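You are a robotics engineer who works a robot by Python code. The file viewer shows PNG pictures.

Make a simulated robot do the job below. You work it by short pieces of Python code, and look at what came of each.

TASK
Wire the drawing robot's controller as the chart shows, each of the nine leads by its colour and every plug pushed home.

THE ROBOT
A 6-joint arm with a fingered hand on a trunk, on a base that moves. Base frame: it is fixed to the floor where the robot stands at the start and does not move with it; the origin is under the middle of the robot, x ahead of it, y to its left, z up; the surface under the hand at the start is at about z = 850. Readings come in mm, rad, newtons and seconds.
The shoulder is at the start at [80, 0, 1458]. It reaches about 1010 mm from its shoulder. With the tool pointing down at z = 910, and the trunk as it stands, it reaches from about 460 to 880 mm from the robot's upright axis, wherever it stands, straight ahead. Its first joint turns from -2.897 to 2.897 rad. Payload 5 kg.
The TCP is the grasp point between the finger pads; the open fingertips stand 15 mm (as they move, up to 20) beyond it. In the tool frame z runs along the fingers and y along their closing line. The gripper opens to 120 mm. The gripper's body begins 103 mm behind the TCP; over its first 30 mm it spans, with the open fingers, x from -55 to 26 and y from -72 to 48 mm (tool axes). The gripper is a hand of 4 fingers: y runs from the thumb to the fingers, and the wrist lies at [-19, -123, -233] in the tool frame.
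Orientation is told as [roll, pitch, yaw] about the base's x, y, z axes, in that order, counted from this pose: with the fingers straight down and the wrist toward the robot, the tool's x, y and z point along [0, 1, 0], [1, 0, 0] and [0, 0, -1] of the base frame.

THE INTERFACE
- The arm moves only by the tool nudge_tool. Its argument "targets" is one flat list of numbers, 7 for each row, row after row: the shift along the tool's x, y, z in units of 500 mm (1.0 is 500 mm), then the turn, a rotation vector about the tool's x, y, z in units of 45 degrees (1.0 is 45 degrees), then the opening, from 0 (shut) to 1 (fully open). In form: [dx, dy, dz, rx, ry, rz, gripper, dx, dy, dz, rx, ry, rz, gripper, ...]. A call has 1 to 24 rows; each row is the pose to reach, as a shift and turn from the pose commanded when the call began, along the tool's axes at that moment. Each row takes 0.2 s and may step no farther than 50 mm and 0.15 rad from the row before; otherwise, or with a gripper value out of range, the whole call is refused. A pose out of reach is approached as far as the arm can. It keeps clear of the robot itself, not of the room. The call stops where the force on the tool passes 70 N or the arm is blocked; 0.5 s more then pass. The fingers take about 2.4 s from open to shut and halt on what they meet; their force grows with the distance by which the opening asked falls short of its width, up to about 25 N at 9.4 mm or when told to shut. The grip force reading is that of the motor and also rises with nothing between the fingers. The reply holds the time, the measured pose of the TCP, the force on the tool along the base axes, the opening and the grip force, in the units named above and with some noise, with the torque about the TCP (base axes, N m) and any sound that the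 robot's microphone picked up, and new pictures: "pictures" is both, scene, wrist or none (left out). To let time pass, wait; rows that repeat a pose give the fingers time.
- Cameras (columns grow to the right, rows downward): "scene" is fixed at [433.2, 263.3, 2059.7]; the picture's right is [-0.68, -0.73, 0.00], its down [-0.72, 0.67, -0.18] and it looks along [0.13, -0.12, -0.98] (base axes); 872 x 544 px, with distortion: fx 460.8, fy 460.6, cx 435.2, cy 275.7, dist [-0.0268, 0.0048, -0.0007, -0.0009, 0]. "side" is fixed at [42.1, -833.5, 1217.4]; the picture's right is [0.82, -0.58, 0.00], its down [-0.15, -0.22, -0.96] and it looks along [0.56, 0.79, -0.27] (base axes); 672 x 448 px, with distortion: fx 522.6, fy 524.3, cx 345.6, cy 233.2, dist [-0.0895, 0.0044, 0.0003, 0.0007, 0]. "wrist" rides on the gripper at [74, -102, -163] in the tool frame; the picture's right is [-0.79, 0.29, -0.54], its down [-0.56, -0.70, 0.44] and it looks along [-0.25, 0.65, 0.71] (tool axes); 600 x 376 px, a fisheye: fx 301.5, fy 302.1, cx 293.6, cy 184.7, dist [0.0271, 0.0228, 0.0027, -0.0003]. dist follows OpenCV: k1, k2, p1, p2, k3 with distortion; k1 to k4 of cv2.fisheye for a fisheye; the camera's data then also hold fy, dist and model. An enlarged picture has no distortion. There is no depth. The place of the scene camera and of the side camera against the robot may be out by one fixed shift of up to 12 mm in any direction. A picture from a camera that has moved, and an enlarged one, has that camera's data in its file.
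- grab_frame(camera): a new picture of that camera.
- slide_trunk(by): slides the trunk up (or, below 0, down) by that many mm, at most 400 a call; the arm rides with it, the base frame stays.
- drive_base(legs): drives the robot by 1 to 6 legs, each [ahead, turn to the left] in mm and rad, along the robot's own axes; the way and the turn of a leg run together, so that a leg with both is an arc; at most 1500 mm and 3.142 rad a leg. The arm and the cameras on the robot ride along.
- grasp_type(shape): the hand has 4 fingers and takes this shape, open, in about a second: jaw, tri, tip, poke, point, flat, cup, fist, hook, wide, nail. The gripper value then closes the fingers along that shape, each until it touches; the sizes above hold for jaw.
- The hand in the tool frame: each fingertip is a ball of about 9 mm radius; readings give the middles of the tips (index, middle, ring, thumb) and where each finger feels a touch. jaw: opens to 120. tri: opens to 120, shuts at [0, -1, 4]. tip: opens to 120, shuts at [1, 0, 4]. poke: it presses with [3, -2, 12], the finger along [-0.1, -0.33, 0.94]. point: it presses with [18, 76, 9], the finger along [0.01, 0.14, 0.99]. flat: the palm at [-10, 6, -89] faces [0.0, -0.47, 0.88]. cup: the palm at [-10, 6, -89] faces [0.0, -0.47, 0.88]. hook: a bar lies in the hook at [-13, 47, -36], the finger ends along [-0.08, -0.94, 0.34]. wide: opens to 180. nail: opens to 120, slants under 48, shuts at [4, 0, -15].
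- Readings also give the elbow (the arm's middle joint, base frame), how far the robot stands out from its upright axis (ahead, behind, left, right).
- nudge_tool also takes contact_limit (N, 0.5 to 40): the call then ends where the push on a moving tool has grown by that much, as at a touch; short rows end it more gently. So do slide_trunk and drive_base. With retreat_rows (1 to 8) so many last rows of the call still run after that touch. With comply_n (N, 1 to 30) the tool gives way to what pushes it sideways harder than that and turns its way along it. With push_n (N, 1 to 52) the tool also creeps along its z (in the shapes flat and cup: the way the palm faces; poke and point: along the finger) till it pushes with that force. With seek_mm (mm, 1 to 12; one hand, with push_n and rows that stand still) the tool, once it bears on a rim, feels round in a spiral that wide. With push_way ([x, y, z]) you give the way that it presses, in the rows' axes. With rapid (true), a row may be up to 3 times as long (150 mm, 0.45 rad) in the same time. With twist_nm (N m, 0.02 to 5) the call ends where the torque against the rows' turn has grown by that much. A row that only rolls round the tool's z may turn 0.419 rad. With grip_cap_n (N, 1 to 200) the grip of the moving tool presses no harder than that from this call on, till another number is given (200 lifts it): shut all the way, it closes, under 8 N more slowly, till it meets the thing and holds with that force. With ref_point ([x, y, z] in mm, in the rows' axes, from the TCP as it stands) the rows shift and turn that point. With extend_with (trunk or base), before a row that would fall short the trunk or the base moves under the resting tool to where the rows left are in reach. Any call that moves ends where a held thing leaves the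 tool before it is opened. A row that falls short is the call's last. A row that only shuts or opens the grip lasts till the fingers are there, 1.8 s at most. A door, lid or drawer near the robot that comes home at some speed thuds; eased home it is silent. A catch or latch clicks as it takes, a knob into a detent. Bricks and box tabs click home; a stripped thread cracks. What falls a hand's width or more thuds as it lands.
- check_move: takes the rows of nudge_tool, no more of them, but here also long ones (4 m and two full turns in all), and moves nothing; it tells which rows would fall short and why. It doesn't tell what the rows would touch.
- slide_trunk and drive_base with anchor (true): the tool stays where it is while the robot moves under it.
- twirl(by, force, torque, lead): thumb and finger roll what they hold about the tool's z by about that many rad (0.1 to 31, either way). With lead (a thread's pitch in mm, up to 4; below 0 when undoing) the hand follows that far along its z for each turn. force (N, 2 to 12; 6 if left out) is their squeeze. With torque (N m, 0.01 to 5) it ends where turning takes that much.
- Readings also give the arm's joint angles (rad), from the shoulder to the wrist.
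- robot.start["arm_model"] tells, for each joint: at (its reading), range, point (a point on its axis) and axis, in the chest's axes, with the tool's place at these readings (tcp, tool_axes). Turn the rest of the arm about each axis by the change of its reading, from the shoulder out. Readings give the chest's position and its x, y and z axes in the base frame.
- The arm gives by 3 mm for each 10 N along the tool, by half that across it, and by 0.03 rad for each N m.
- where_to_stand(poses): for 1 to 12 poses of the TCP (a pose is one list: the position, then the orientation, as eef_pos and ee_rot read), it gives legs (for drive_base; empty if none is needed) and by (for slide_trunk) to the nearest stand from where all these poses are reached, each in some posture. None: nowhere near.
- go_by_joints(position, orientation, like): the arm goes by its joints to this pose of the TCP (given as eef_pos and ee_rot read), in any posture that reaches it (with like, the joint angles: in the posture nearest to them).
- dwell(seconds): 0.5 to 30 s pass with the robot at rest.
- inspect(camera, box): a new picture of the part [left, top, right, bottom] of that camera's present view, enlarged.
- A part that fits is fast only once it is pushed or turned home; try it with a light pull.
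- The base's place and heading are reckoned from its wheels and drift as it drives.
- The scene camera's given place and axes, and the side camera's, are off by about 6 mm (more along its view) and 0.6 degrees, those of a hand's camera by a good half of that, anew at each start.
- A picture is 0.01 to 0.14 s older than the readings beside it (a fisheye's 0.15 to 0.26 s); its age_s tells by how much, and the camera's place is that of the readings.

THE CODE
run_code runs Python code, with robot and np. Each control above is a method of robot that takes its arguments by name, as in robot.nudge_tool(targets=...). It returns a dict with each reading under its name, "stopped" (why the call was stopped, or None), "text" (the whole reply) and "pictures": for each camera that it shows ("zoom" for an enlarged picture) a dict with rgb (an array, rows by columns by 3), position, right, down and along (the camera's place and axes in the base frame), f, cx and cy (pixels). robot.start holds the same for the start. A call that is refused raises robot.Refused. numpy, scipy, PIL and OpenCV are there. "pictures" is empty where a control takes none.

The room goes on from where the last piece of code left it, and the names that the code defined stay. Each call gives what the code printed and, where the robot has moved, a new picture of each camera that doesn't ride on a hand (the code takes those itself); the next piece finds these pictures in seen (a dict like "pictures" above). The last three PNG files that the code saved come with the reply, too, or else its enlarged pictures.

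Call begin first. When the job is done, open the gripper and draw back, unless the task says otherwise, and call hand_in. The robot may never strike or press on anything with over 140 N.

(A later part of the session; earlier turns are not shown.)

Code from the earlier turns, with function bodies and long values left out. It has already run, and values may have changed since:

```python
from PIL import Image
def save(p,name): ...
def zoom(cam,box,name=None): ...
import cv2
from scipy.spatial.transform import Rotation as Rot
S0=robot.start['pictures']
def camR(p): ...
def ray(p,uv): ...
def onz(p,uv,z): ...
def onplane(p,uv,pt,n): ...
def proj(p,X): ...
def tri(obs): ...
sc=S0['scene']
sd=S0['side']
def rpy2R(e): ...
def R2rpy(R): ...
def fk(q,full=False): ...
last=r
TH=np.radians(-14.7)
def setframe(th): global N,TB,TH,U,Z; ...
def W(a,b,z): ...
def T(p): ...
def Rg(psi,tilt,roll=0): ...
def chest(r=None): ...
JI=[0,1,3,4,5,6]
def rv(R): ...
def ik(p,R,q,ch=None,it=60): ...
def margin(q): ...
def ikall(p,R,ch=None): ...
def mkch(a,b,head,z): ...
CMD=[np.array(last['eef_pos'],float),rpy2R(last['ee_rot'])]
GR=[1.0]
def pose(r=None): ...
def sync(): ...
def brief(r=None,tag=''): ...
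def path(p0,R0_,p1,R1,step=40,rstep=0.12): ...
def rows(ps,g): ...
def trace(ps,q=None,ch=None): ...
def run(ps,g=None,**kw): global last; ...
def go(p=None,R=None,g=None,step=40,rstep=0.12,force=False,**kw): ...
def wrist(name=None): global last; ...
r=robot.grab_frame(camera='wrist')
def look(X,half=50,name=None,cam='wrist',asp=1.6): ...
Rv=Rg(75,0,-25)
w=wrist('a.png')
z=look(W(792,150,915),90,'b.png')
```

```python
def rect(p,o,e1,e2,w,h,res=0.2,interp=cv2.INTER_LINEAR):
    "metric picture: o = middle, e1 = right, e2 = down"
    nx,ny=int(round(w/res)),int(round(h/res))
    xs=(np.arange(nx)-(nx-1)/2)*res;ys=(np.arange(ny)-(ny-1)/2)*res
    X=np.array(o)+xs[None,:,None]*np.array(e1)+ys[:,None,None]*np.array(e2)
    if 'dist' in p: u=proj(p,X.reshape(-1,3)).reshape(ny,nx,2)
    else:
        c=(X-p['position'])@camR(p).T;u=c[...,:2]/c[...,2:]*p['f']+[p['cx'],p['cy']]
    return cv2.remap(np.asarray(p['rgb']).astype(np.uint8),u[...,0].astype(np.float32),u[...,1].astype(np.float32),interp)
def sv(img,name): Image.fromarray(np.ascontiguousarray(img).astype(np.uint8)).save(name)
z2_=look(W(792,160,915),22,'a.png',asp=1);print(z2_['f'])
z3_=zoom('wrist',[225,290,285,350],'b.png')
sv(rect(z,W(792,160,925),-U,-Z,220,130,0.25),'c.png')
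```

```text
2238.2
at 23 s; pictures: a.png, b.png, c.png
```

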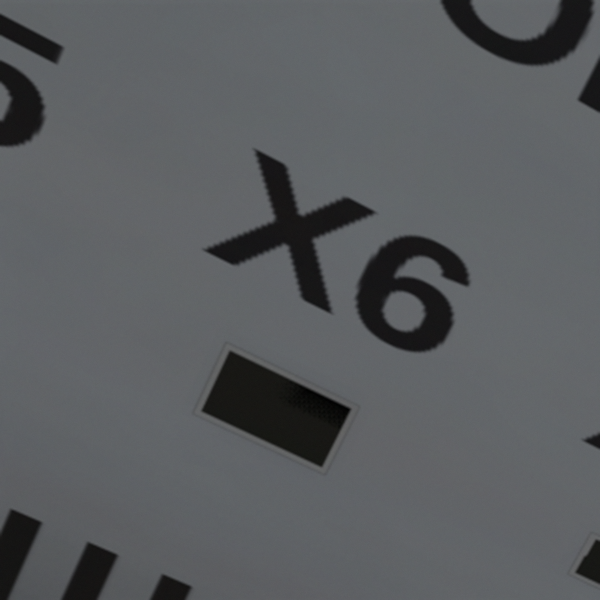

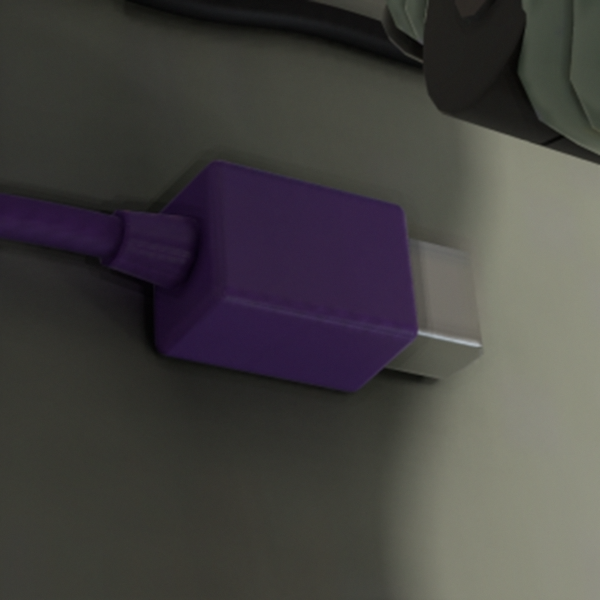

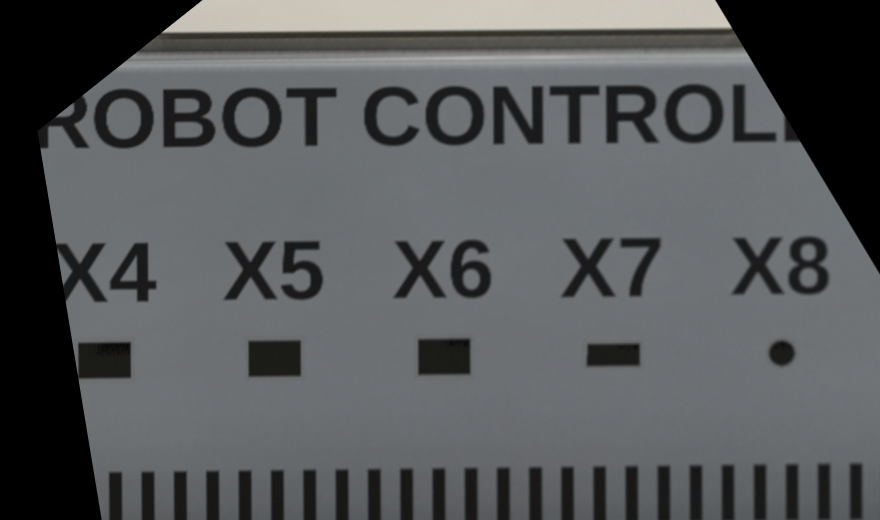

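```python
for i in range(4):
    z=zoom('wrist',[100,100,200,200]);r=robot.dwell(seconds=0.5);print(z['position'],z['along']*1000,r['eef_pos'],r['ee_rot'])
SOCK={'X%d'%(i+1):W(792,158.9+42.3*(5-i),901) for i in range(9)}
SOCK.update(FORCE=W(794,-98,901),CAMERA=W(794,-200,901),LAMP=W(794,-302,901))
SOCK.update({'A%d'%(i+1):W(790,690-42.3*i,901) for i in range(6)})
def findsock(p,X,win=26,res=0.1,show=None):
    img=rect(p,X,-U,-Z,win,win*0.8,res);g=img.astype(float).max(2)
    if (img.sum(2)==0).mean()>0.02: return None
    gs=cv2.GaussianBlur(g,(0,0),2);bg=np.percentile(gs,70);lo=np.percentile(gs,1)
    m=(gs<(bg+lo)/2).astype(np.uint8);n,lab,st,ce=cv2.connectedComponentsWithStats(m)
    best=None
    for k in range(1,n):
        x,y,w_,h_,ar=st[k]
        if x==0 or y==0 or x+w_==m.shape[1] or y+h_==m.shape[0] or ar*res*res<7 or ar/(w_*h_)<0.68: continue
        if best is None or ar>st[best][4]: best=k
    if show: sv(img,show)
    if best is None: return None
    c=(ce[best]-[(m.shape[1]-1)/2,(m.shape[0]-1)/2])*res
    return np.array(X)-U*c[0]-Z*c[1],st[best][2]*res,st[best][3]*res
OBS=[]
def visible(w,X):
    u=proj(w,X);c=camR(w)@(X-w['position'])
    if c[2]<0.45*np.linalg.norm(c) or not(20<u[0]<580 and 15<u[1]<361): return False
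    return u[0]<250 or u[1]<90 or (u[0]<350 and u[1]<110+(350-u[0])*0.8)
def collect(names,maxd=420):
    w=wrist()
    for k in names:
        X=SOCK[k];d=np.linalg.norm(X-w['position'])
        if d>maxd or not visible(w,X): continue
        u=proj(w,X);h=min(max(22*301/d,22),u[0],u[1],600-u[0],376-u[1])
        p=zoom('wrist',[float(u[0]-h),float(u[1]-h),float(u[0]+h),float(u[1]+h)])
        f=findsock(p,X)
        if f is None: print(k,'-',end='; ');continue
        OBS.append((k,{a:b for a,b in p.items() if a!='rgb'},proj(p,f[0])));print(k,T(f[0])[1:],'%.1fx%.1f'%f[1:],end='; ')
    print()
collect(list(SOCK))
```

```text
[ 540.9   -4.8 1065.8] [ 653.2 -663.1 -365.6] [644.4, -149.3, 961.3] [0.0, -0.439, -0.518]
[ 541.    -4.5 1065.7] [ 652.4 -663.6 -366. ] [644.4, -149.3, 961.2] [0.0, -0.439, -0.518]
[ 541.1   -4.4 1065.7] [ 652.2 -663.8 -366.2] [644.4, -149.3, 961.2] [0.0, -0.439, -0.518]
[ 541.1   -4.4 1065.7] [ 652.2 -663.8 -366.2] [644.4, -149.3, 961.2] [0.0, -0.439, -0.518]
X4 [242.98 901.61] 13.1x9.0; X5 [200.81 901.55] 13.2x9.1; X6 [158.64 901.57] 13.1x9.0; X7 [116.47 901.54] 13.4x5.7; X8 [ 74.42 901.52] 6.7x6.6; X9 [ 32.29 901.46] 4.7x4.4;
at 25 s; pictures: scene, side, 050_zoom.png, 051_zoom.png, 052_zoom.png
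```

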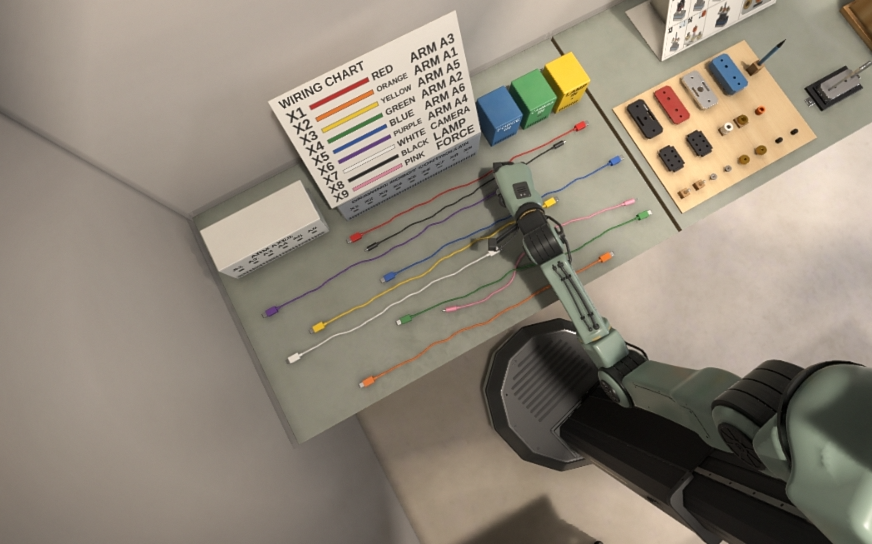

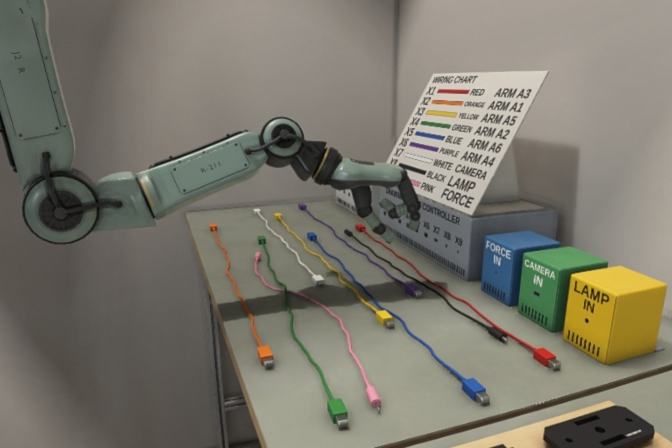

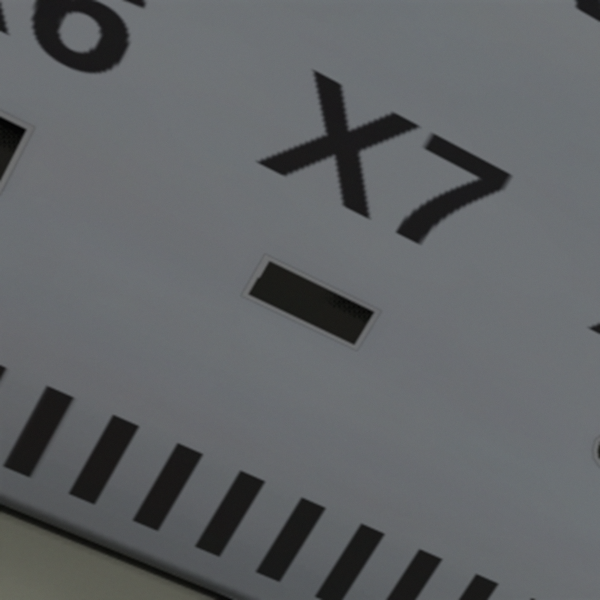

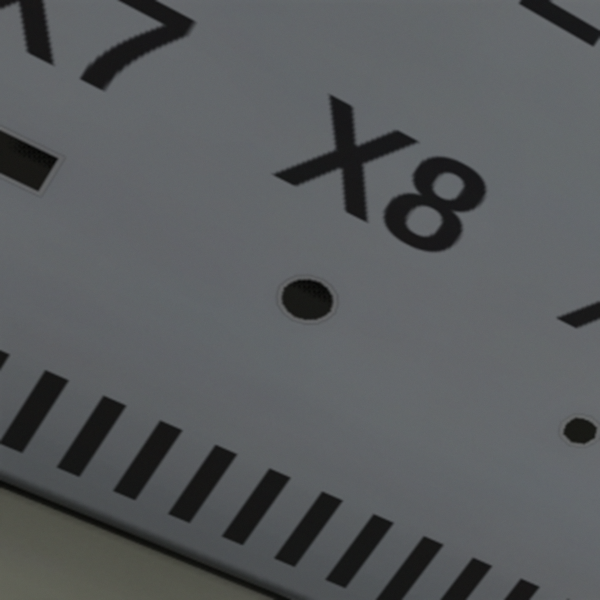

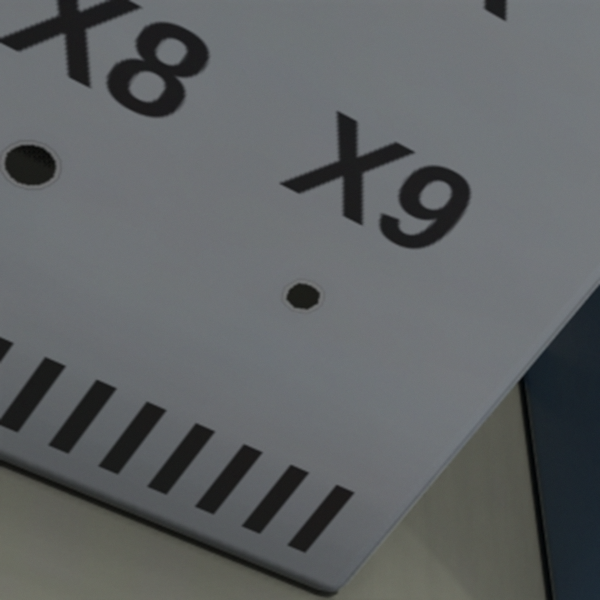

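```python
HS=np.array([[0,-24,3,9],[0,23,5,9],[0,-36,-25,14],[3,35,-20,11],[0,-45,-65,16],[8,50,-45,13],[-14,50,-42,13],[-36,48,-48,13],[-33,12,-40,13],[-12,12,-38,13],[-15,25,-105,38],[-15,-20,-135,45],[-17,-60,-160,45],[-19,-90,-190,50],[-19,-123,-233,56],[74,-102,-163,24],[50,-115,-195,18]],float)
ZT=850.;AF=790.
def sdbox(P,lo,hi):
    d=np.maximum(np.array(lo)-P,P-np.array(hi));return np.linalg.norm(np.maximum(d,0),axis=1)+np.minimum(d.max(1),0)
def clear(q,ch=None,skip=0):
    cp,cR=ch or chest();p,R,pts,_=fk(q,True)
    P=np.vstack([HS[skip:,:3]@R.T+p]+[pts[4]+(pts[5]-pts[4])*s for s in (0,.3,.6)]+[pts[3],(pts[3]+pts[1])/2]);rad=np.r_[HS[skip:,3],50,50,50,72,60]
    P=(P@cR.T+cp)@TB;D={}
    D['table']=sdbox(P,[330,-1500,ZT-40],[1100,790,ZT]);D['box']=sdbox(P,[AF,-352,800],[1010,728,982])
    e=np.array([148,256.])/np.hypot(148,256);s=(P[:,0]-788)*e[0]+(P[:,2]-990)*e[1];nn=(P[:,0]-788)*e[1]-(P[:,2]-990)*e[0]
    D['chart']=sdbox(np.c_[nn,P[:,1],s],[0,-3,-5],[100,413,312]);D['wall']=np.minimum(1020-P[:,0],790-P[:,1])
    k=min(D,key=lambda k:(D[k]-rad).min());return (D[k]-rad).min(),k,int((D[k]-rad).argmin())
def go(p=None,R=None,g=None,step=40,rstep=0.12,force=False,mc=10,skip=0,**kw):
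    p=CMD[0] if p is None else np.array(p,float);R=CMD[1] if R is None else R
    ps=path(CMD[0],CMD[1],p,R,step,rstep)
    tr=trace(ps)
    if not force:
        if max(t[1] for t in tr)>3 or max(t[2] for t in tr)>0.7:
            raise RuntimeError('path not reachable: '+str([(t[0][JI].round(2),round(t[1],1)) for t in tr if t[1]>3 or t[2]>0.7][:2]))
        c=min(clear(t[0],skip=skip) for t in tr)
        if c[0]<mc: raise RuntimeError('too close '+str(c))
    return run(ps,g,**kw)
def settle(s=1.0):
    global last
    last=robot.dwell(seconds=s);return last
for (a,b,z,psi,t,ro) in [(690,-120,940,75,0,-25),(700,-300,940,75,10,-15),(720,-250,930,30,40,0),(740,-200,915,0,45,0),(740,-60,915,0,45,0),(740,75,915,0,40,0),(700,120,930,10,50,10),(700,120,930,50,25,-10),(650,120,960,100,0,-20),(620,0,930,60,30,-20)]:
    try:
        go(W(a,b,z),Rg(psi,t,ro));settle(1.2);brief();collect(list(SOCK))
    except RuntimeError as e: print(e)
w=wrist('a.png')
```

```text
t=28 abz [ 692.31 -121.19  936.7 ] F [0.36 0.09 0.04] gap 30.1 gf 0.0 q [ 0.51  0.1   1.7  -0.01 -0.71  0.01] 
X7 [117.86 900.45] 13.5x5.7; X8 [ 75.53 900.36] 6.7x6.6; X9 [ 33.07 900.18] 4.7x4.5; FORCE [-90.71 898.7 ] 4.7x4.5; 
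 t=30 abz [ 702.27 -297.84  943.1 ] F [-0.15  0.04 -0.21] gap 30.1 gf 0.1 q [ 0.9   0.44  1.32  0.53 -0.98 -0.47] 
FORCE -; CAMERA -; 
 t=33 abz [ 720.06 -248.62  932.3 ] F [-0.06 -0.07  0.06] gap 30.1 gf 0.1 q [ 0.76  0.3   1.43  0.18 -0.83  0.72] 
FORCE [-87.82 899.1 ] 4.7x4.5; CAMERA [-194.79  899.09] 13.5x5.6; 
 t=36 abz [ 740.58 -196.4   916.1 ] F [-0.   -0.16  0.03] gap 30.1 gf 0.1 q [ 0.45  0.28  1.37 -0.66 -0.9   1.87] 
CAMERA [-196.37  896.14] 13.6x5.7; LAMP [-303.76  896.12] 7.1x7.0; 
 t=38 abz [740.25 -59.19 917.9 ] F [ 0.2  -0.33  0.03] gap 30.2 gf 0.0 q [ 0.17  0.27  1.4  -0.82 -1.1   2.1 ] 
X9 [ 33.44 902.55] 4.6x4.4; CAMERA [-197.17  899.48] 13.3x5.6; LAMP [-303.06  899.51] 7.0x7.0; 
 t=41 abz [742.86  75.48 913.9 ] F [-0.18 -0.26  0.22] gap 30.2 gf 0.1 q [-0.08  0.39  1.25 -0.87 -1.33  2.24] 
X6 [159.24 898.26] 13.4x9.2; X7 [116.32 898.1 ] 13.7x5.9; X8 [ 73.52 898.03] 6.8x6.7; FORCE [-98.64 893.9 ] 4.6x4.3; 
 t=43 abz [701.76 121.04 928.4 ] F [0.24 0.18 0.1 ] gap 30.2 gf 0.0 q [-0.12  0.17  1.57 -0.73 -1.17  2.24] 
X4 [244.11 897.76] 13.3x9.2; X5 [201.43 897.64] 13.3x9.1; X6 [158.9  897.57] 13.2x9.2; X7 [116.29 897.5 ] 13.5x5.8; X8 [ 73.85 897.42] 6.7x6.6; X9 [ 31.4  897.31] 4.7x4.5; FORCE [-94.52 894.81] 4.6x4.5; 
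 t=46 abz [700.33 120.97 930.2 ] F [-0.02 -0.01  0.26] gap 30.2 gf 0.0 q [-0.    0.16  1.66 -0.48 -1.02  1.15] 
X3 [285.55 898.95] 13.3x9.3; X4 [242.9 899. ] 13.2x9.2; X5 [200.3  898.98] 13.2x9.2; X6 [157.77 899.  ] 13.3x9.2; X7 [115.2  898.99] 13.5x5.8; 
 t=49 abz [650.93 119.7  959.5 ] F [-0.1  -0.07  0.08] gap 30.2 gf 0.1 q [ 0.14  0.04  1.89  0.06 -0.94 -0.07] 
X1 [370.45 900.5 ] 13.1x9.0; X2 [327.92 900.52] 13.2x9.1; X3 [285.47 900.51] 13.1x9.0; X4 [243.05 900.45] 13.1x9.1; X5 [200.63 900.41] 13.1x9.0; 
 t=52 abz [620.72   1.98 930.8 ] F [-0.02  0.01 -0.13] gap 30.2 gf 0.0 q [ 0.39 -0.14  1.89  0.1  -0.64  0.44] 
X3 [286.85 900.84] 13.1x9.1; X4 [244.45 900.7 ] 13.1x9.0; X5 [202.12 900.6 ] 13.2x9.0; X6 [159.77 900.59] 13.1x9.1; X7 [117.46 900.49] 13.4x5.6; X8 [ 75.31 900.41] 6.7x6.5; X9 [ 33.11 900.35] 4.7x4.4;
at 52 s; pictures: scene, side, a.png
```

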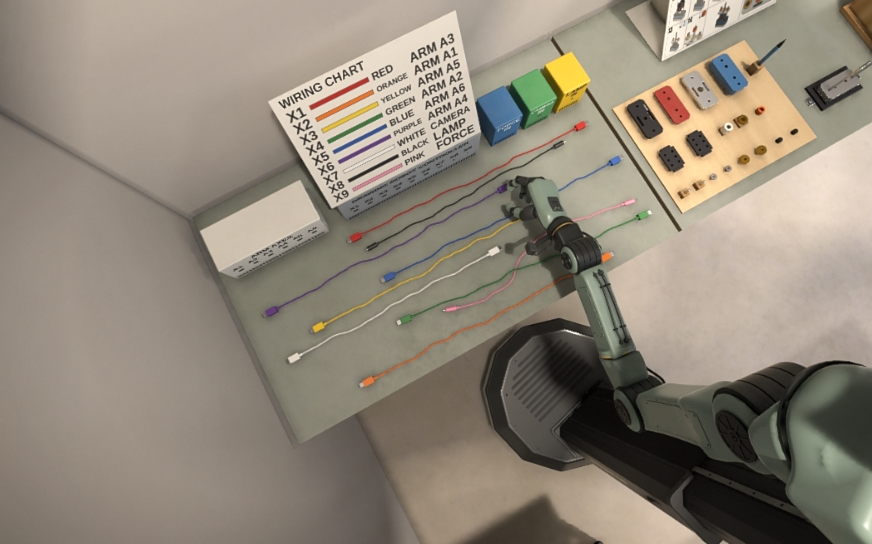

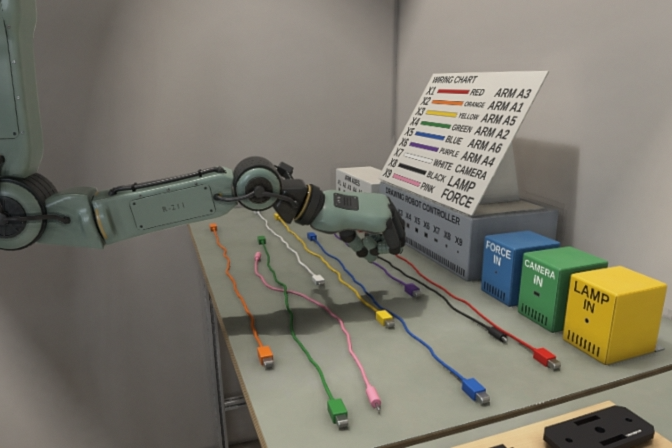

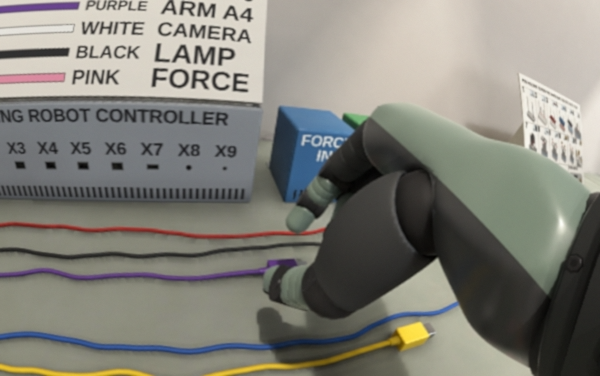

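```python
from scipy.optimize import least_squares
def corr(p,d):
    R=camR(p);q=dict(p);R2=cv2.Rodrigues(np.array(d[3:6],float))[0]@R
    q['position']=np.array(p['position'])+R.T@np.array(d[:3]);q['right'],q['down'],q['along']=R2
    if len(d)>6: q['f']=p['f']*(1+d[6])
    return q
names=[k for k in SOCK if sum(o[0]==k for o in OBS)>=2];print(names)
OB=[o for o in OBS if o[0] in names]
def res(x):
    out=[]
    for k,p,u in OB:
        X=x[6+3*names.index(k):][:3];q=corr(p,x[:6]);d=ray(q,u)[0];v=X-q['position'];out+=list(v-d*(v@d))
    return np.r_[out,x[:3]/30]
x0=np.r_[np.zeros(6),np.concatenate([SOCK[k] for k in names])]
s=least_squares(res,x0,x_scale=np.r_[1,1,1,.005,.005,.005,np.ones(len(x0)-6)])
print(s.x[:3],np.degrees(s.x[3:6]),np.sqrt(np.mean(s.fun**2)))
C=np.linalg.inv(s.jac.T@s.jac)*np.mean(s.fun**2)*1.5;print('sd',np.sqrt(np.diag(C))[:3],np.degrees(np.sqrt(np.diag(C))[3:6]))
for i,k in enumerate(names): print(k,T(s.x[6+3*i:][:3]))
for j,o in enumerate(OB): print(o[0],T(s.fun[3*j:3*j+3]),end='; ')
```

```text
['X3', 'X4', 'X5', 'X6', 'X7', 'X8', 'X9', 'FORCE', 'CAMERA', 'LAMP']
[ 0.6   0.83 -0.09] [-0.23  0.23  0.07] 0.3835734259152599
sd [0.89 0.85 0.57] [0.14 0.15 0.1 ]
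X3 [786.48 284.39 903.6 ]
X4 [786.92 242.57 903.56]
X5 [787.19 200.95 903.43]
X6 [788.82 159.49 902.61]
X7 [789.27 117.58 902.14]
X8 [789.81  75.79 901.82]
X9 [791.27  33.57 901.1 ]
FORCE [791.26 -88.85 900.81]
CAMERA [ 792.34 -194.2   901.45]
LAMP [ 792.03 -297.46  902.83]
X4 [-0.33  0.27 -0.36]; X5 [-0.31  0.24 -0.4 ]; X6 [-0.26  0.25 -0.38]; X7 [-0.36  0.17 -0.61]; X8 [-0.38  0.2  -0.68]; X9 [-0.28  0.27 -0.63]; X7 [0.31 0.03 0.54]; X8 [0.27 0.13 0.54]; X9 [ 0.41 -0.08  0.67]; FORCE [0.3  0.19 0.39]; FORCE [-0.61 -0.23 -0.61]; CAMERA [0.02 0.2  0.01]; CAMERA [ 0.93 -0.34  0.77]; LAMP [ 1.03 -0.    0.65]; X9 [-1.03  0.06 -0.64]; CAMERA [-0.95  0.14 -0.77]; LAMP [-1.03  0.   -0.65]; X6 [-0.6  -0.32 -0.28]; X7 [-0.56 -0.25 -0.21]; X8 [-0.37  0.01 -0.2 ]; FORCE [-0.07  0.23 -0.37]; X4 [-0.    0.16  0.05]; X5 [ 0.06 -0.    0.05]; X6 [0.49 0.02 0.43]; X7 [ 0.42 -0.03  0.38]; X8 [0.5  0.03 0.43]; X9 [0.99 0.27 0.68]; FORCE [ 0.38 -0.19  0.59]; X3 [-0.27  0.31 -0.14]; X4 [-0.13  0.09 -0.12]; X5 [-0.13  0.07 -0.13]; X6 [0.2  0.41 0.11]; X7 [ 0.16  0.47 -0.05]; X3 [ 0.13 -0.12  0.14]; X4 [ 0.22 -0.22  0.28]; X5 [ 0.18 -0.08  0.3 ]; X3 [ 0.13 -0.19 -0.  ]; X4 [ 0.25 -0.3   0.15]; X5 [ 0.19 -0.23  0.19]; X6 [ 0.17 -0.35  0.12]; X7 [ 0.04 -0.39 -0.05]; X8 [-0.03 -0.36 -0.09]; X9 [-0.09 -0.51 -0.08];
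at 52 s; pictures: none, as the robot has not moved
```

```python
HE=s.x[:6].copy()
print('floor line',[T(onz(sc,u,0)) for u in [(360,418),(420,542)]])
for u in [(0,108),(100,165),(190,216)]: print('corner ray',T(onz(sc,u,850)),T(onz(sc,u,1400)))
for u in [(397,10),(396,100)]: print('side corner',T(onplane(sd,u,W(1030,0,0),N)))
go(W(560,-100,1050),Rg(90,0));brief()
za=zoom('scene',[150,150,470,544],'a.png')
ims=[]
for k,u in dict(purple=(271,312),white=(294,358),black=(373,245),pink=(451,309),red=(354,238),orange=(367,381)).items():
    p=zoom('scene',[u[0]-40,u[1]-25,u[0]+40,u[1]+25]);X=onz(sc,u,862);ims.append(rect(p,X,-U,-N,70,40,0.16))
    print(k,T(X))
sv(np.vstack([np.hstack(ims[i:i+2]) for i in (0,2,4)]),'b.png')
```

```text
floor line [array([288.66, 767.43,   0.  ]), array([-274.15,  773.7 ,    0.  ])]
corner ray [1589.33 1141.78  850.  ] [1026.86  788.44 1400.  ]
corner ray [1277.24  942.22  850.  ] [ 856.66  679.61 1400.  ]
corner ray [1014.46  773.64  850.  ] [ 713.36  587.67 1400.  ]
side corner [1030.    817.53 1468.4 ]
side corner [1030.    811.87 1184.11]
 t=54 abz [ 560.05 -100.16 1050.8 ] F [ 0.34 -0.12  0.  ] gap 30.2 gf 0.2 q [ 0.62  0.2   2.17  0.22 -1.75 -0.26] 
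purple [664.03 683.62 862.  ]
white [528.25 681.22 862.  ]
black [697.86 367.16 862.  ]
pink [447.97 266.1  862.  ]
red [739.36 403.29 862.  ]
orange [388.05 542.15 862.  ]
at 54 s; pictures: scene, side, a.png, b.png
```

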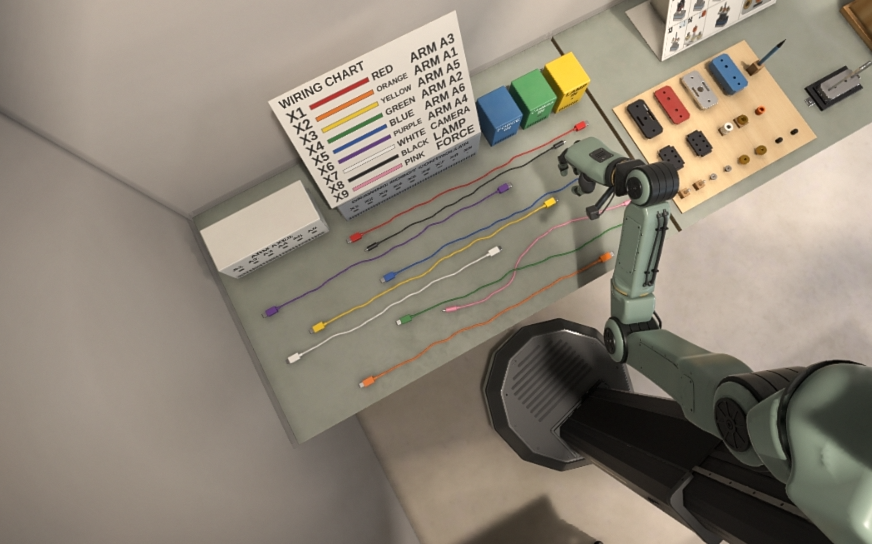

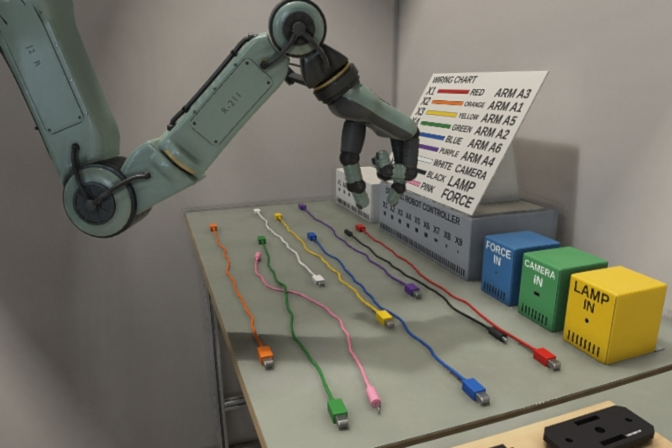

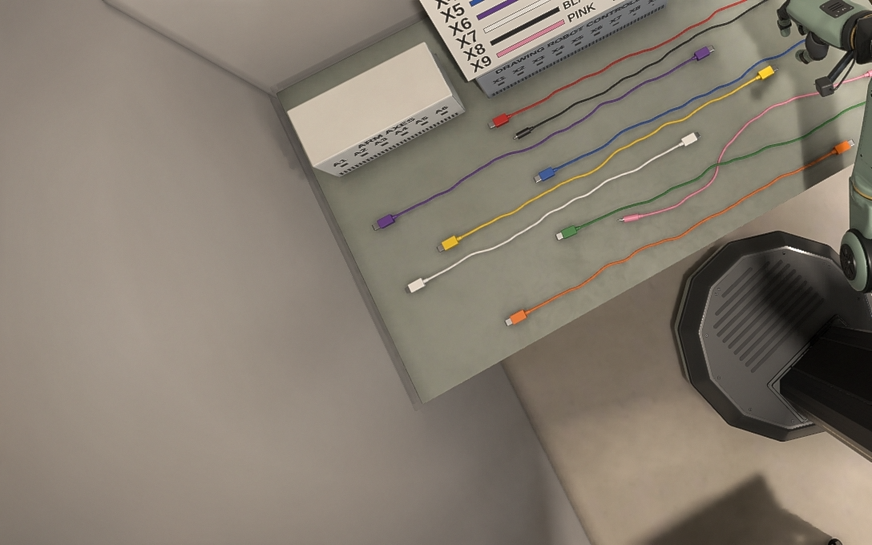

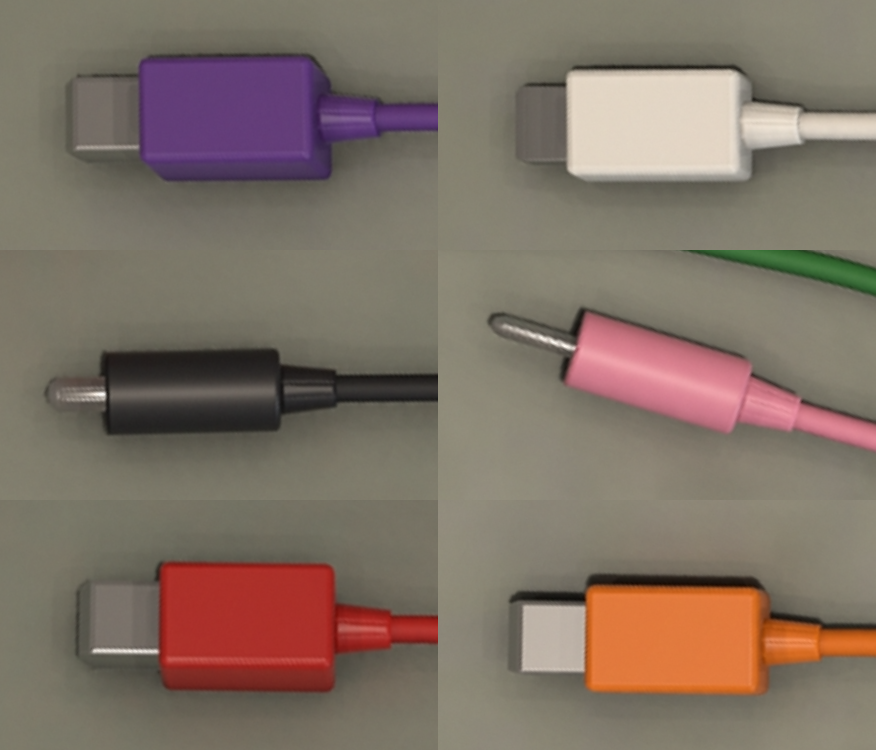

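```python
go(W(400,-100,1000),Rg(130,0));brief()
w=wrist('a.png');print(T(w['position']))
for u in [(483,385),(495,345),(560,319),(497,432),(555,470)]: print([T(onz(sc,u,z))[:2] for z in (100,250)])
```

```text
Traceback (most recent call last):
  File "code16", line 2, in <module>
    go(W(400,-100,1000),Rg(130,0));brief()
    ~~^^^^^^^^^^^^^^^^^^^^^^^^^^^^
  File "code13", line 20, in go
    raise RuntimeError('path not reachable: '+str([(t[0][JI].round(2),round(t[1],1)) for t in tr if t[1]>3 or t[2]>0.7][:2]))
RuntimeError: path not reachable: [(array([ 0.98, -0.01,  2.26,  0.72, -2.01, -1.02]), np.float64(5.1))]
at 54 s; pictures: none, as the robot has not moved
```

```python
go(W(480,100,1000),Rg(110,10,-10));brief()
go(W(390,200,1000),Rg(120,15,-10));brief()
w=wrist('a.png');print(T(w['position']))
for u in [(483,385),(495,345),(560,319),(497,432),(555,470)]: print([T(onz(sc,u,z))[:2] for z in (100,250)])
```

```text
t=56 abz [478.78  95.73 999.1 ] F [ 0.41  0.   -0.5 ] gap 30.2 gf 0.1 q [ 0.38 -0.18  2.32  0.47 -1.44 -0.31] 
 t=57 abz [ 419.85  164.32 1001.6 ] F [0.41 0.42 0.7 ] gap 30.2 gf 0.0 q [ 0.22 -0.29  2.4   0.49 -1.41 -0.27] 
[ 287.29  137.19 1156.2 ]
[array([167.51, 238.67]), array([181.64, 248.31])]
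[array([287.03, 113.42]), array([292.01, 132.65])]
[array([ 250.14, -184.87]), array([ 257.95, -142.81])]
[array([-23.78, 280.36]), array([  5.  , 286.81])]
[array([-265.09,  147.24]), array([-217.84,  163.88])]
at 57 s; pictures: scene, side, a.png
```

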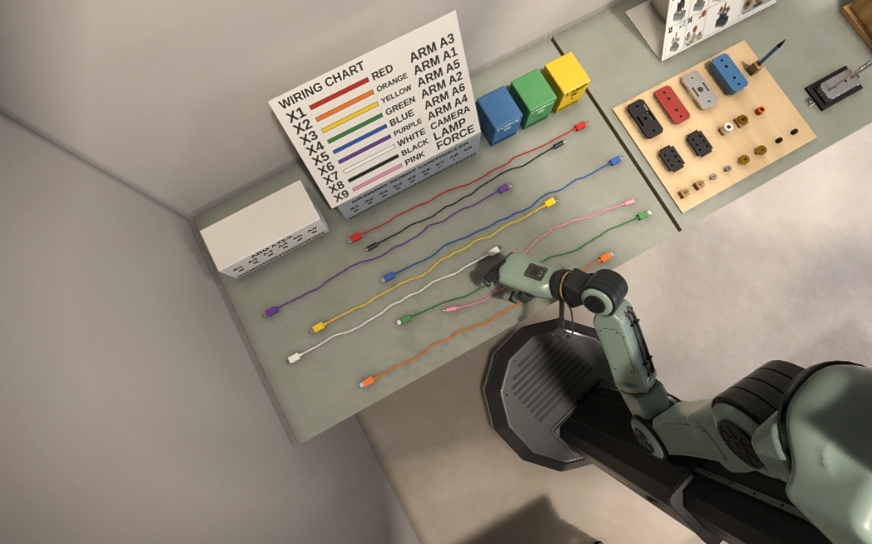

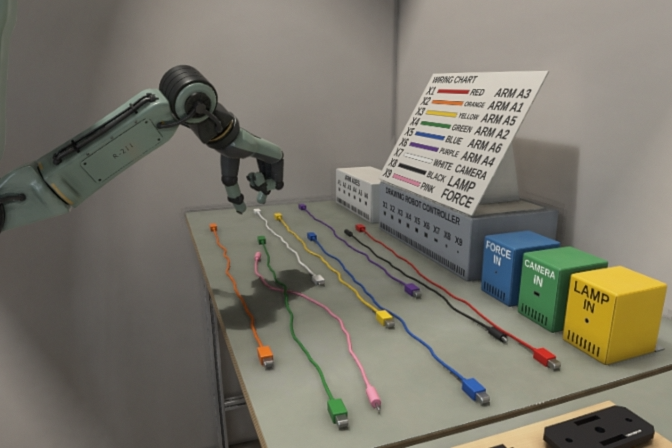

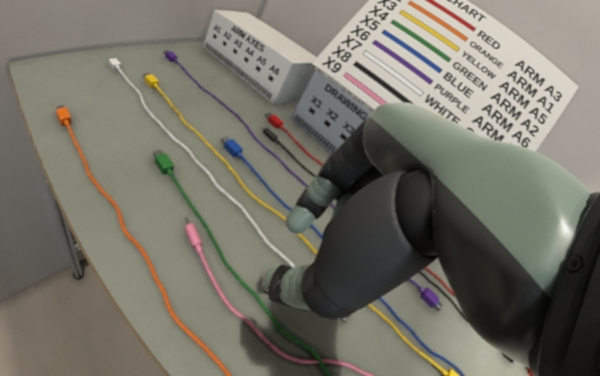

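```python
print(last['text'])
sync()
ps=path(CMD[0],CMD[1],W(390,200,1000),Rg(120,15,-10))
print(robot.check_move(targets=rows(ps,0.25))['text'])
```

```text
time_s: 56.6
eef_pos: [447.8, 52.4, 1001.6]
ee_rot: [0.228, -0.175, 0.206]
contact_force: [0.5, 0.3, 0.7]
torque: [0.01, 0.02, 0.0]
finger_gap: 30.2
gripper_force: 0.0
shape: tip
fingertips: [[1.2, 23.8, 4.7], [-11.1, -4.0, -54.9], [-32.9, -7.6, -64.4], [0.0, -24.3, 4.0]]
joint angles: [0.22, -0.288, 0.0, 2.405, 0.49, -1.408, -0.267]
elbow: [4.4, 15.9, 1056.1]
out of reach, approached as far as the arm can: row 3 (row 3: the arm would meet the robot's body; short by 15.0 mm and 0.017 rad)
joints allow a turn about the tool's z of: [0.0, -1.222]
trunk travel left (down, up): [-737.0, 103.0]
robot x, y, heading: [0.9, 1.5, -0.0]
stands out: [499.0, 296.0, 338.0, 338.0]
chest position: [-0.2, -0.2, 1457.4]
chest axes: [[1.0, 0.0, 0.0], [0.0, 1.0, 0.0], [0.0, 0.0, 1.0]]
would fall short: row 1, 2 (row 1: the arm would meet the robot's body; short by 23.0 mm and 0.035 rad; the last pose is in reach with the trunk moved by -50.0 mm; with extend_with the robot looks for a place from which the rows are in reach)
fingertips at the last pose, as now bent (base frame): [[453.0, 103.0, 998.0], [425.0, 67.0, 1047.0], [427.0, 42.0, 1051.0], [407.0, 89.0, 991.0]]
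at 57 s; pictures: scene, side
```

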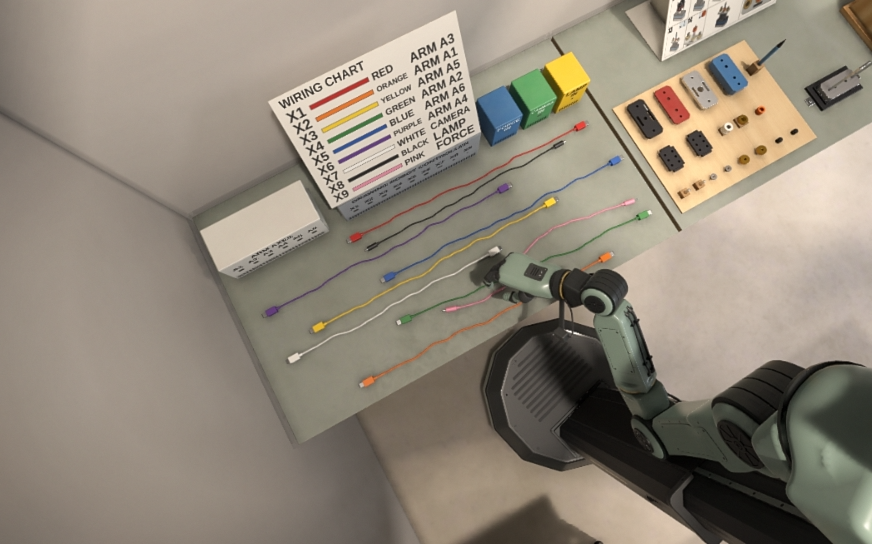

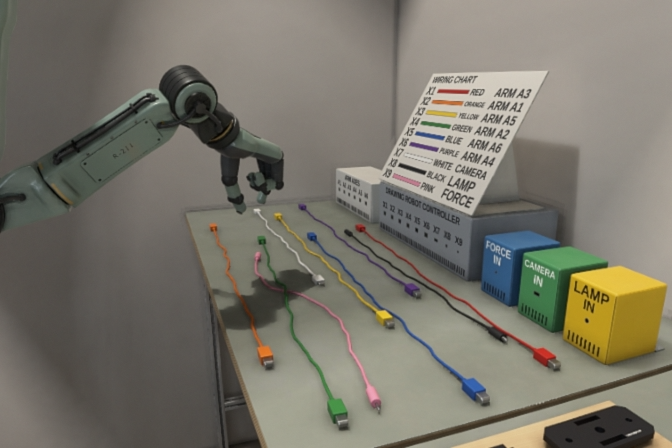

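```python
def run(ps,g=None,**kw):
    global last
    if g is None: g=GR[0]
    kw.setdefault('pictures','none')
    for i in range(0,len(ps),24):
        seg=ps[i:i+24];gg=g[i:i+24] if hasattr(g,'__len__') else g
        last=robot.nudge_tool(targets=rows(seg,gg),**kw)
        GR[0]=gg[-1] if hasattr(gg,'__len__') else gg
        for l in last['text'].split('\n'):
            if l.split(':')[0] not in KNOWN: print('  >>',l)
        if last['stopped']:
            sync();return last
        if 'out of reach' in last['text']:
            sync();raise RuntimeError('fell short')
        CMD[0],CMD[1]=seg[-1]
    return last
KNOWN={'time_s','eef_pos','ee_rot','contact_force','torque','finger_gap','gripper_force','shape','fingertips','joint angles','elbow',"joints allow a turn about the tool's z of",'trunk travel left (down, up)','robot x, y, heading','stands out','chest position','chest axes','mean force',''}
def mv(p=None,R=None,g=None,fine=0,**kw):
    "free-air move, from the measured pose"
    p=CMD[0].copy() if p is None else np.array(p,float);R=CMD[1].copy() if R is None else R
    sync();go(p,R,g,**kw)
    if last['stopped']: return last
    for i in range(fine):
        settle(0.6);pp,RR=pose()
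        if np.linalg.norm(pp-p)<0.35 and np.linalg.norm(rv(RR.T@R))<0.004: break
        sync();run([(p,R)])
    return last
mv(W(600,30,1060),Rg(90,0,-15));brief()
last=robot.drive_base(legs=[[83,0]],anchor=True);print(last['stopped'],last['robot x, y, heading']);brief()
last=robot.drive_base(legs=[[0,float(TH-np.pi/2)]],anchor=True);print(last['text']);brief();sync()
```

```text
t=58 abz [ 601.5    31.88 1060.6 ] F [ 0.21  0.78 -0.2 ] gap 30.2 gf 0.1 q [ 0.28  0.07  2.23  0.02 -1.4  -0.02] 
None [80.5, 2.2, 0.002]
 t=61 abz [ 602.14   31.01 1058.6 ] F [-0.77 -0.2  -0.3 ] gap 30.2 gf 0.1 q [ 0.37 -0.11  2.44  0.09 -1.43 -0.09] 
time_s: 76.2
eef_pos: [584.2, -148.2, 1060.4]
ee_rot: [-0.002, -0.259, -0.3]
contact_force: [-0.1, -0.5, 0.6]
torque: [0.0, 0.0, -0.05]
finger_gap: 30.2
gripper_force: 0.1
shape: tip
fingertips: [[1.2, 23.8, 4.7], [-11.1, -4.0, -54.9], [-32.9, -7.6, -64.4], [0.0, -24.3, 4.0]]
joint angles: [-1.772, 0.082, 0.0, 2.22, -0.154, -1.41, 0.145]
elbow: [129.9, -82.0, 1054.6]
trunk travel left (down, up): [-737.0, 103.0]
robot x, y, heading: [84.5, -3.4, -1.878]
stands out: [296.0, 296.0, 568.0, 338.0]
chest position: [82.7, 0.4, 1457.0]
chest axes: [[-0.3023, -0.9532, -0.0001], [0.9532, -0.3023, -0.0001], [0.0, -0.0001, 1.0]]
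 t=76 abz [ 602.68    4.9  1060.4 ] F [ 0.03 -0.51  0.6 ] gap 30.2 gf 0.1 q [-1.77  0.08  2.22 -0.15 -1.41  0.14]
at 76 s; pictures: scene, side
```

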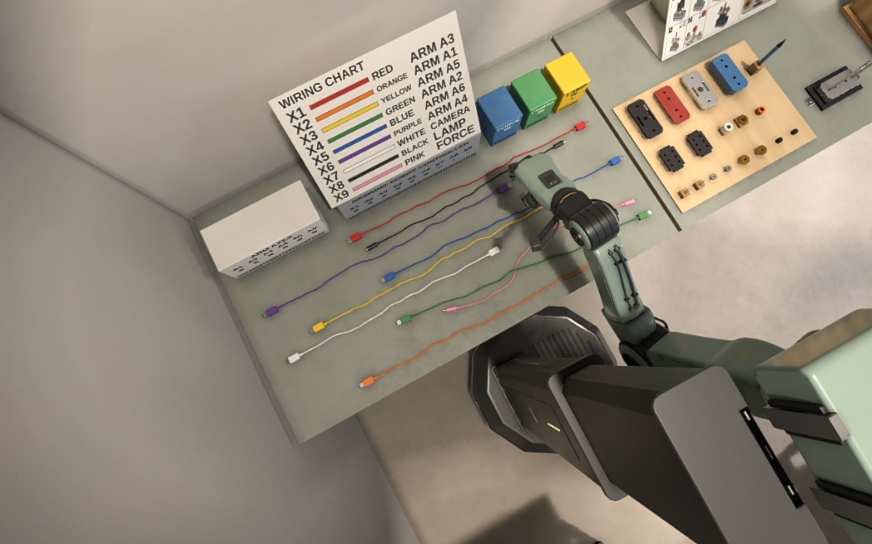

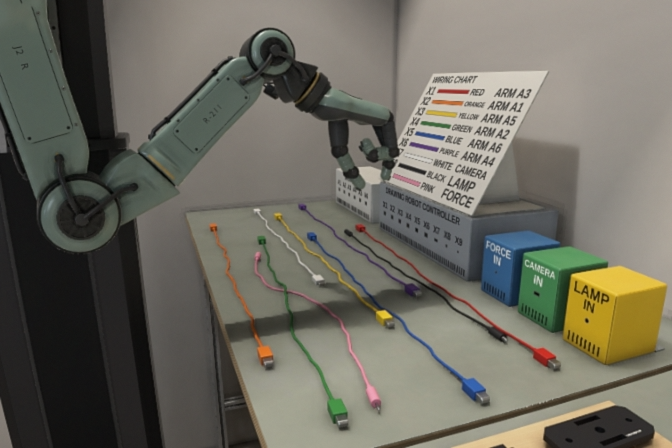

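```python
vid=[];keys=[]
for k,p,u in OBS:
    pos=np.array(p['position'])
    for j,kk in enumerate(keys):
        if np.linalg.norm(kk-pos)<3: vid.append(j);break
    else: keys.append(pos);vid.append(len(keys)-1)
nv=len(keys)
def model(x):
    th,a0,b0,pit,z0=x[6:11];tb=Rot.from_euler('z',th).as_matrix();S={}
    for i in range(1,10): S['X%d'%i]=tb@[a0,b0+pit*(9-i),z0]
    for j,k in enumerate(['FORCE','CAMERA','LAMP']): S[k]=tb@[x[11+2*j],x[12+2*j],z0]
    return S
def res2(x):
    S=model(x);out=[];V=x[17:].reshape(nv,6)
    for (k,p,u),j in zip(OBS,vid):
        q=corr(p,x[:6]+V[j]);d=ray(q,u)[0];v=S[k]-q['position'];out+=list((v-d*(v@d))/0.06)
    return np.r_[out,x[:3]/3,x[3:6]/0.006,(V/[.5,.5,.5,.002,.002,.002]).ravel()]
x0=np.r_[np.zeros(6),TH,790,33,42,901,792,-90,792,-195,792,-300,np.zeros(6*nv)]
s=least_squares(res2,x0,x_scale='jac');x=s.x
sdv=np.sqrt(np.diag(np.linalg.inv(s.jac.T@s.jac)))
print('HE',x[:3],np.degrees(x[3:6]),'th',np.degrees(x[6]),x[7:17]);print(sdv[:3],np.degrees(sdv[3:7]),sdv[7:17])
print(np.sqrt(np.mean(s.fun[:3*len(OBS)]**2)));print(x[17:].reshape(nv,6)*[1,1,1,1000,1000,1000])
```

```text
HE [-0.24  0.45  1.08] [-0.17  0.07  0.21] th -14.363044431179615 [ 791.31   28.17   41.96  900.91  791.33  -93.83  791.25 -199.24  791.21 -304.39]
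[0.69 0.56 1.16] [0.08 0.1  0.08 0.1 ] [0.87 1.22 0.07 1.07 0.88 1.26 0.9  1.4  0.94 1.62]
0.2357053243423675
[[ 0.14  0.39 -0.53  1.61  1.07  0.04]
 [-0.16 -0.43  0.55 -1.69 -0.74  0.03]
 [-0.04  0.14 -0.07  0.82  0.12 -0.34]
 [-0.43 -0.31 -0.14 -1.18  1.18 -1.  ]
 [ 0.73  0.33  0.13  1.36 -1.76  1.8 ]
 [-0.06  0.13  0.38 -0.88  0.55  1.19]
 [-0.21 -0.27 -0.73 -1.94  1.28 -0.08]
 [-0.18 -0.07  0.15  0.05  0.66 -0.8 ]
 [-0.17  0.05  0.45  1.31 -0.53 -0.34]
 [ 0.35  0.04 -0.16  0.22 -1.69 -0.11]]
at 76 s; pictures: none, as the robot has not moved
```

```python
HE=x[:6].copy();TH0=x[6];AF=791.3;ZS=900.9
N,U,Z=np.eye(3);TB=np.eye(3)
def W(a,b,z): return np.array([a,b,z],float)
def Rz(t): return Rot.from_euler('z',t).as_matrix()
LOC=[Rz(-TH0),np.zeros(3)]   # table = LOC0@reported+LOC1
def T(p): return np.array(p,float)
def pose(r=None):
    r=r or last
    return LOC[0]@np.array(r['eef_pos'],float)+LOC[1],LOC[0]@rpy2R(r['ee_rot'])
def chest(r=None):
    r=r or last
    return LOC[0]@np.array(r['chest position'],float)+LOC[1],LOC[0]@np.array(r['chest axes'],float).T
def force(r=None):
    r=r or last
    return LOC[0]@np.array(r.get('mean force',r['contact_force']),float)
def brief(r=None,tag=''):
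    r=r or last;p,R=pose(r)
    print(tag,'t=%.0f'%r['time_s'],'p',p,'F',force(r),'gap',r['finger_gap'],'gf',r['gripper_force'],'q',np.array(r['joint angles'])[JI],'STOP: '+str(r['stopped']) if r['stopped'] else '')
def xf(p,R,t):
    q=dict(p);q['position']=R@np.array(p['position'],float)+t
    for k in ('right','down','along'): q[k]=R@np.array(p[k],float)
    return q
CAL={'scene':np.zeros(6),'side':np.zeros(6)}
def totab(p,cam):
    if cam=='wrist': q=xf(corr(p,HE),*LOC)
    else: q=corr(xf(p,Rz(-TH0),np.zeros(3)),CAL[cam])
    q['cam']=cam;return q
def zoom(cam,box,name=None):
    p=robot.inspect(camera=cam,box=[float(b) for b in box])['pictures']['zoom']
    if name: save(p,name)
    return totab(p,cam)
def grab(cam,name=None):
    p=robot.grab_frame(camera=cam)['pictures'][cam]
    if name: save(p,name)
    return totab(p,cam)
def wrist(name=None): return grab('wrist',name)
def look(cam,X,size,name=None,w=None):
    "enlarged picture of about size mm round X"
    p=(w or wrist()) if cam=='wrist' else totab(S0[cam],cam)
    u=proj(p,X);H,Wd=p['rgb'].shape[:2];h=max(size/2*p['f']/np.linalg.norm(X-p['position']),12);asp=1 if cam=='wrist' else Wd/H
    hw=h*asp;cx=np.clip(u[0],hw,Wd-hw);cy=np.clip(u[1],h,H-h)
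    return zoom(cam,[cx-hw,cy-h,cx+hw,cy+h],name)
SOCK={'X%d'%i:W(AF,28.2+42*(9-i),ZS) for i in range(1,10)}
SOCK.update(FORCE=W(AF,-93.8,ZS),CAMERA=W(AF,-199.2,ZS),LAMP=W(AF,-304.4,ZS))
SOCK.update({'A%d'%i:W(AF,680-42*(i-1),ZS) for i in range(1,7)})
def sights(names,maxd=420,win=36,verbose=True):
    w=wrist();out=[]
    for k in names:
        X=SOCK[k];d=np.linalg.norm(X-w['position'])
        if d>maxd or not visible(w,X): continue
        p=look('wrist',X,win*1.5,w=w);f=findsock(p,X,win)
        if f is None: print(k,'-',end='; ');continue
        out.append((k,{a:b for a,b in p.items() if a!='rgb'},proj(p,f[0])))
        if verbose: print(k,(f[0]-X)[1:],'%.1fx%.1f'%f[1:],end='; ')
    print();return out
def relocate(obs,apply=True):
    c=np.mean([SOCK[o[0]] for o in obs],0)
    def tf(x): R=Rz(x[3]);return R,c-R@c+x[:3]
    def rs(x):
        out=[]
        for k,p,u in obs:
            q=xf(p,*tf(x));d=ray(q,u)[0];v=SOCK[k]-q['position'];out+=list((v-d*(v@d))/0.1)
        return np.r_[out,x[:2]/15,x[2]/1.,x[3]/0.03]
    s=least_squares(rs,np.zeros(4),x_scale=[1,1,1,.003]);R,t=tf(s.x)
    print('reloc',s.x[:3],'deg %.2f'%np.degrees(s.x[3]),'rms %.2f'%(0.1*np.sqrt(np.mean(s.fun[:-4]**2))))
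    if apply:
        t=t.copy();t[2]=0;LOC[0],LOC[1]=R@LOC[0],R@LOC[1]+t;sync()
sync();mv(W(620,0,950),Rg(65,25,-20));settle();brief()
o=sights(['X%d'%i for i in range(1,10)]);w=wrist('a.png')
if len(o)>=3: relocate(o)
print(chest())
```

```text
t=79 p [619.72  -0.59 951.1 ] F [-0.03  0.14 -0.08] gap 30.2 gf 0.1 q [-1.72 -0.12  1.95 -0.17 -0.77  0.66] 
X4 -; X5 -; X6 -; X7 -; X8 -; X9 [-14.67   1.36] 4.6x4.4; 
(array([  79.99,   21.  , 1457.  ]), array([[-0.06,  1.  ,  0.  ],
       [-1.  , -0.06,  0.  ],
       [ 0.  , -0.  ,  1.  ]]))
at 79 s; pictures: scene, side, a.png
```

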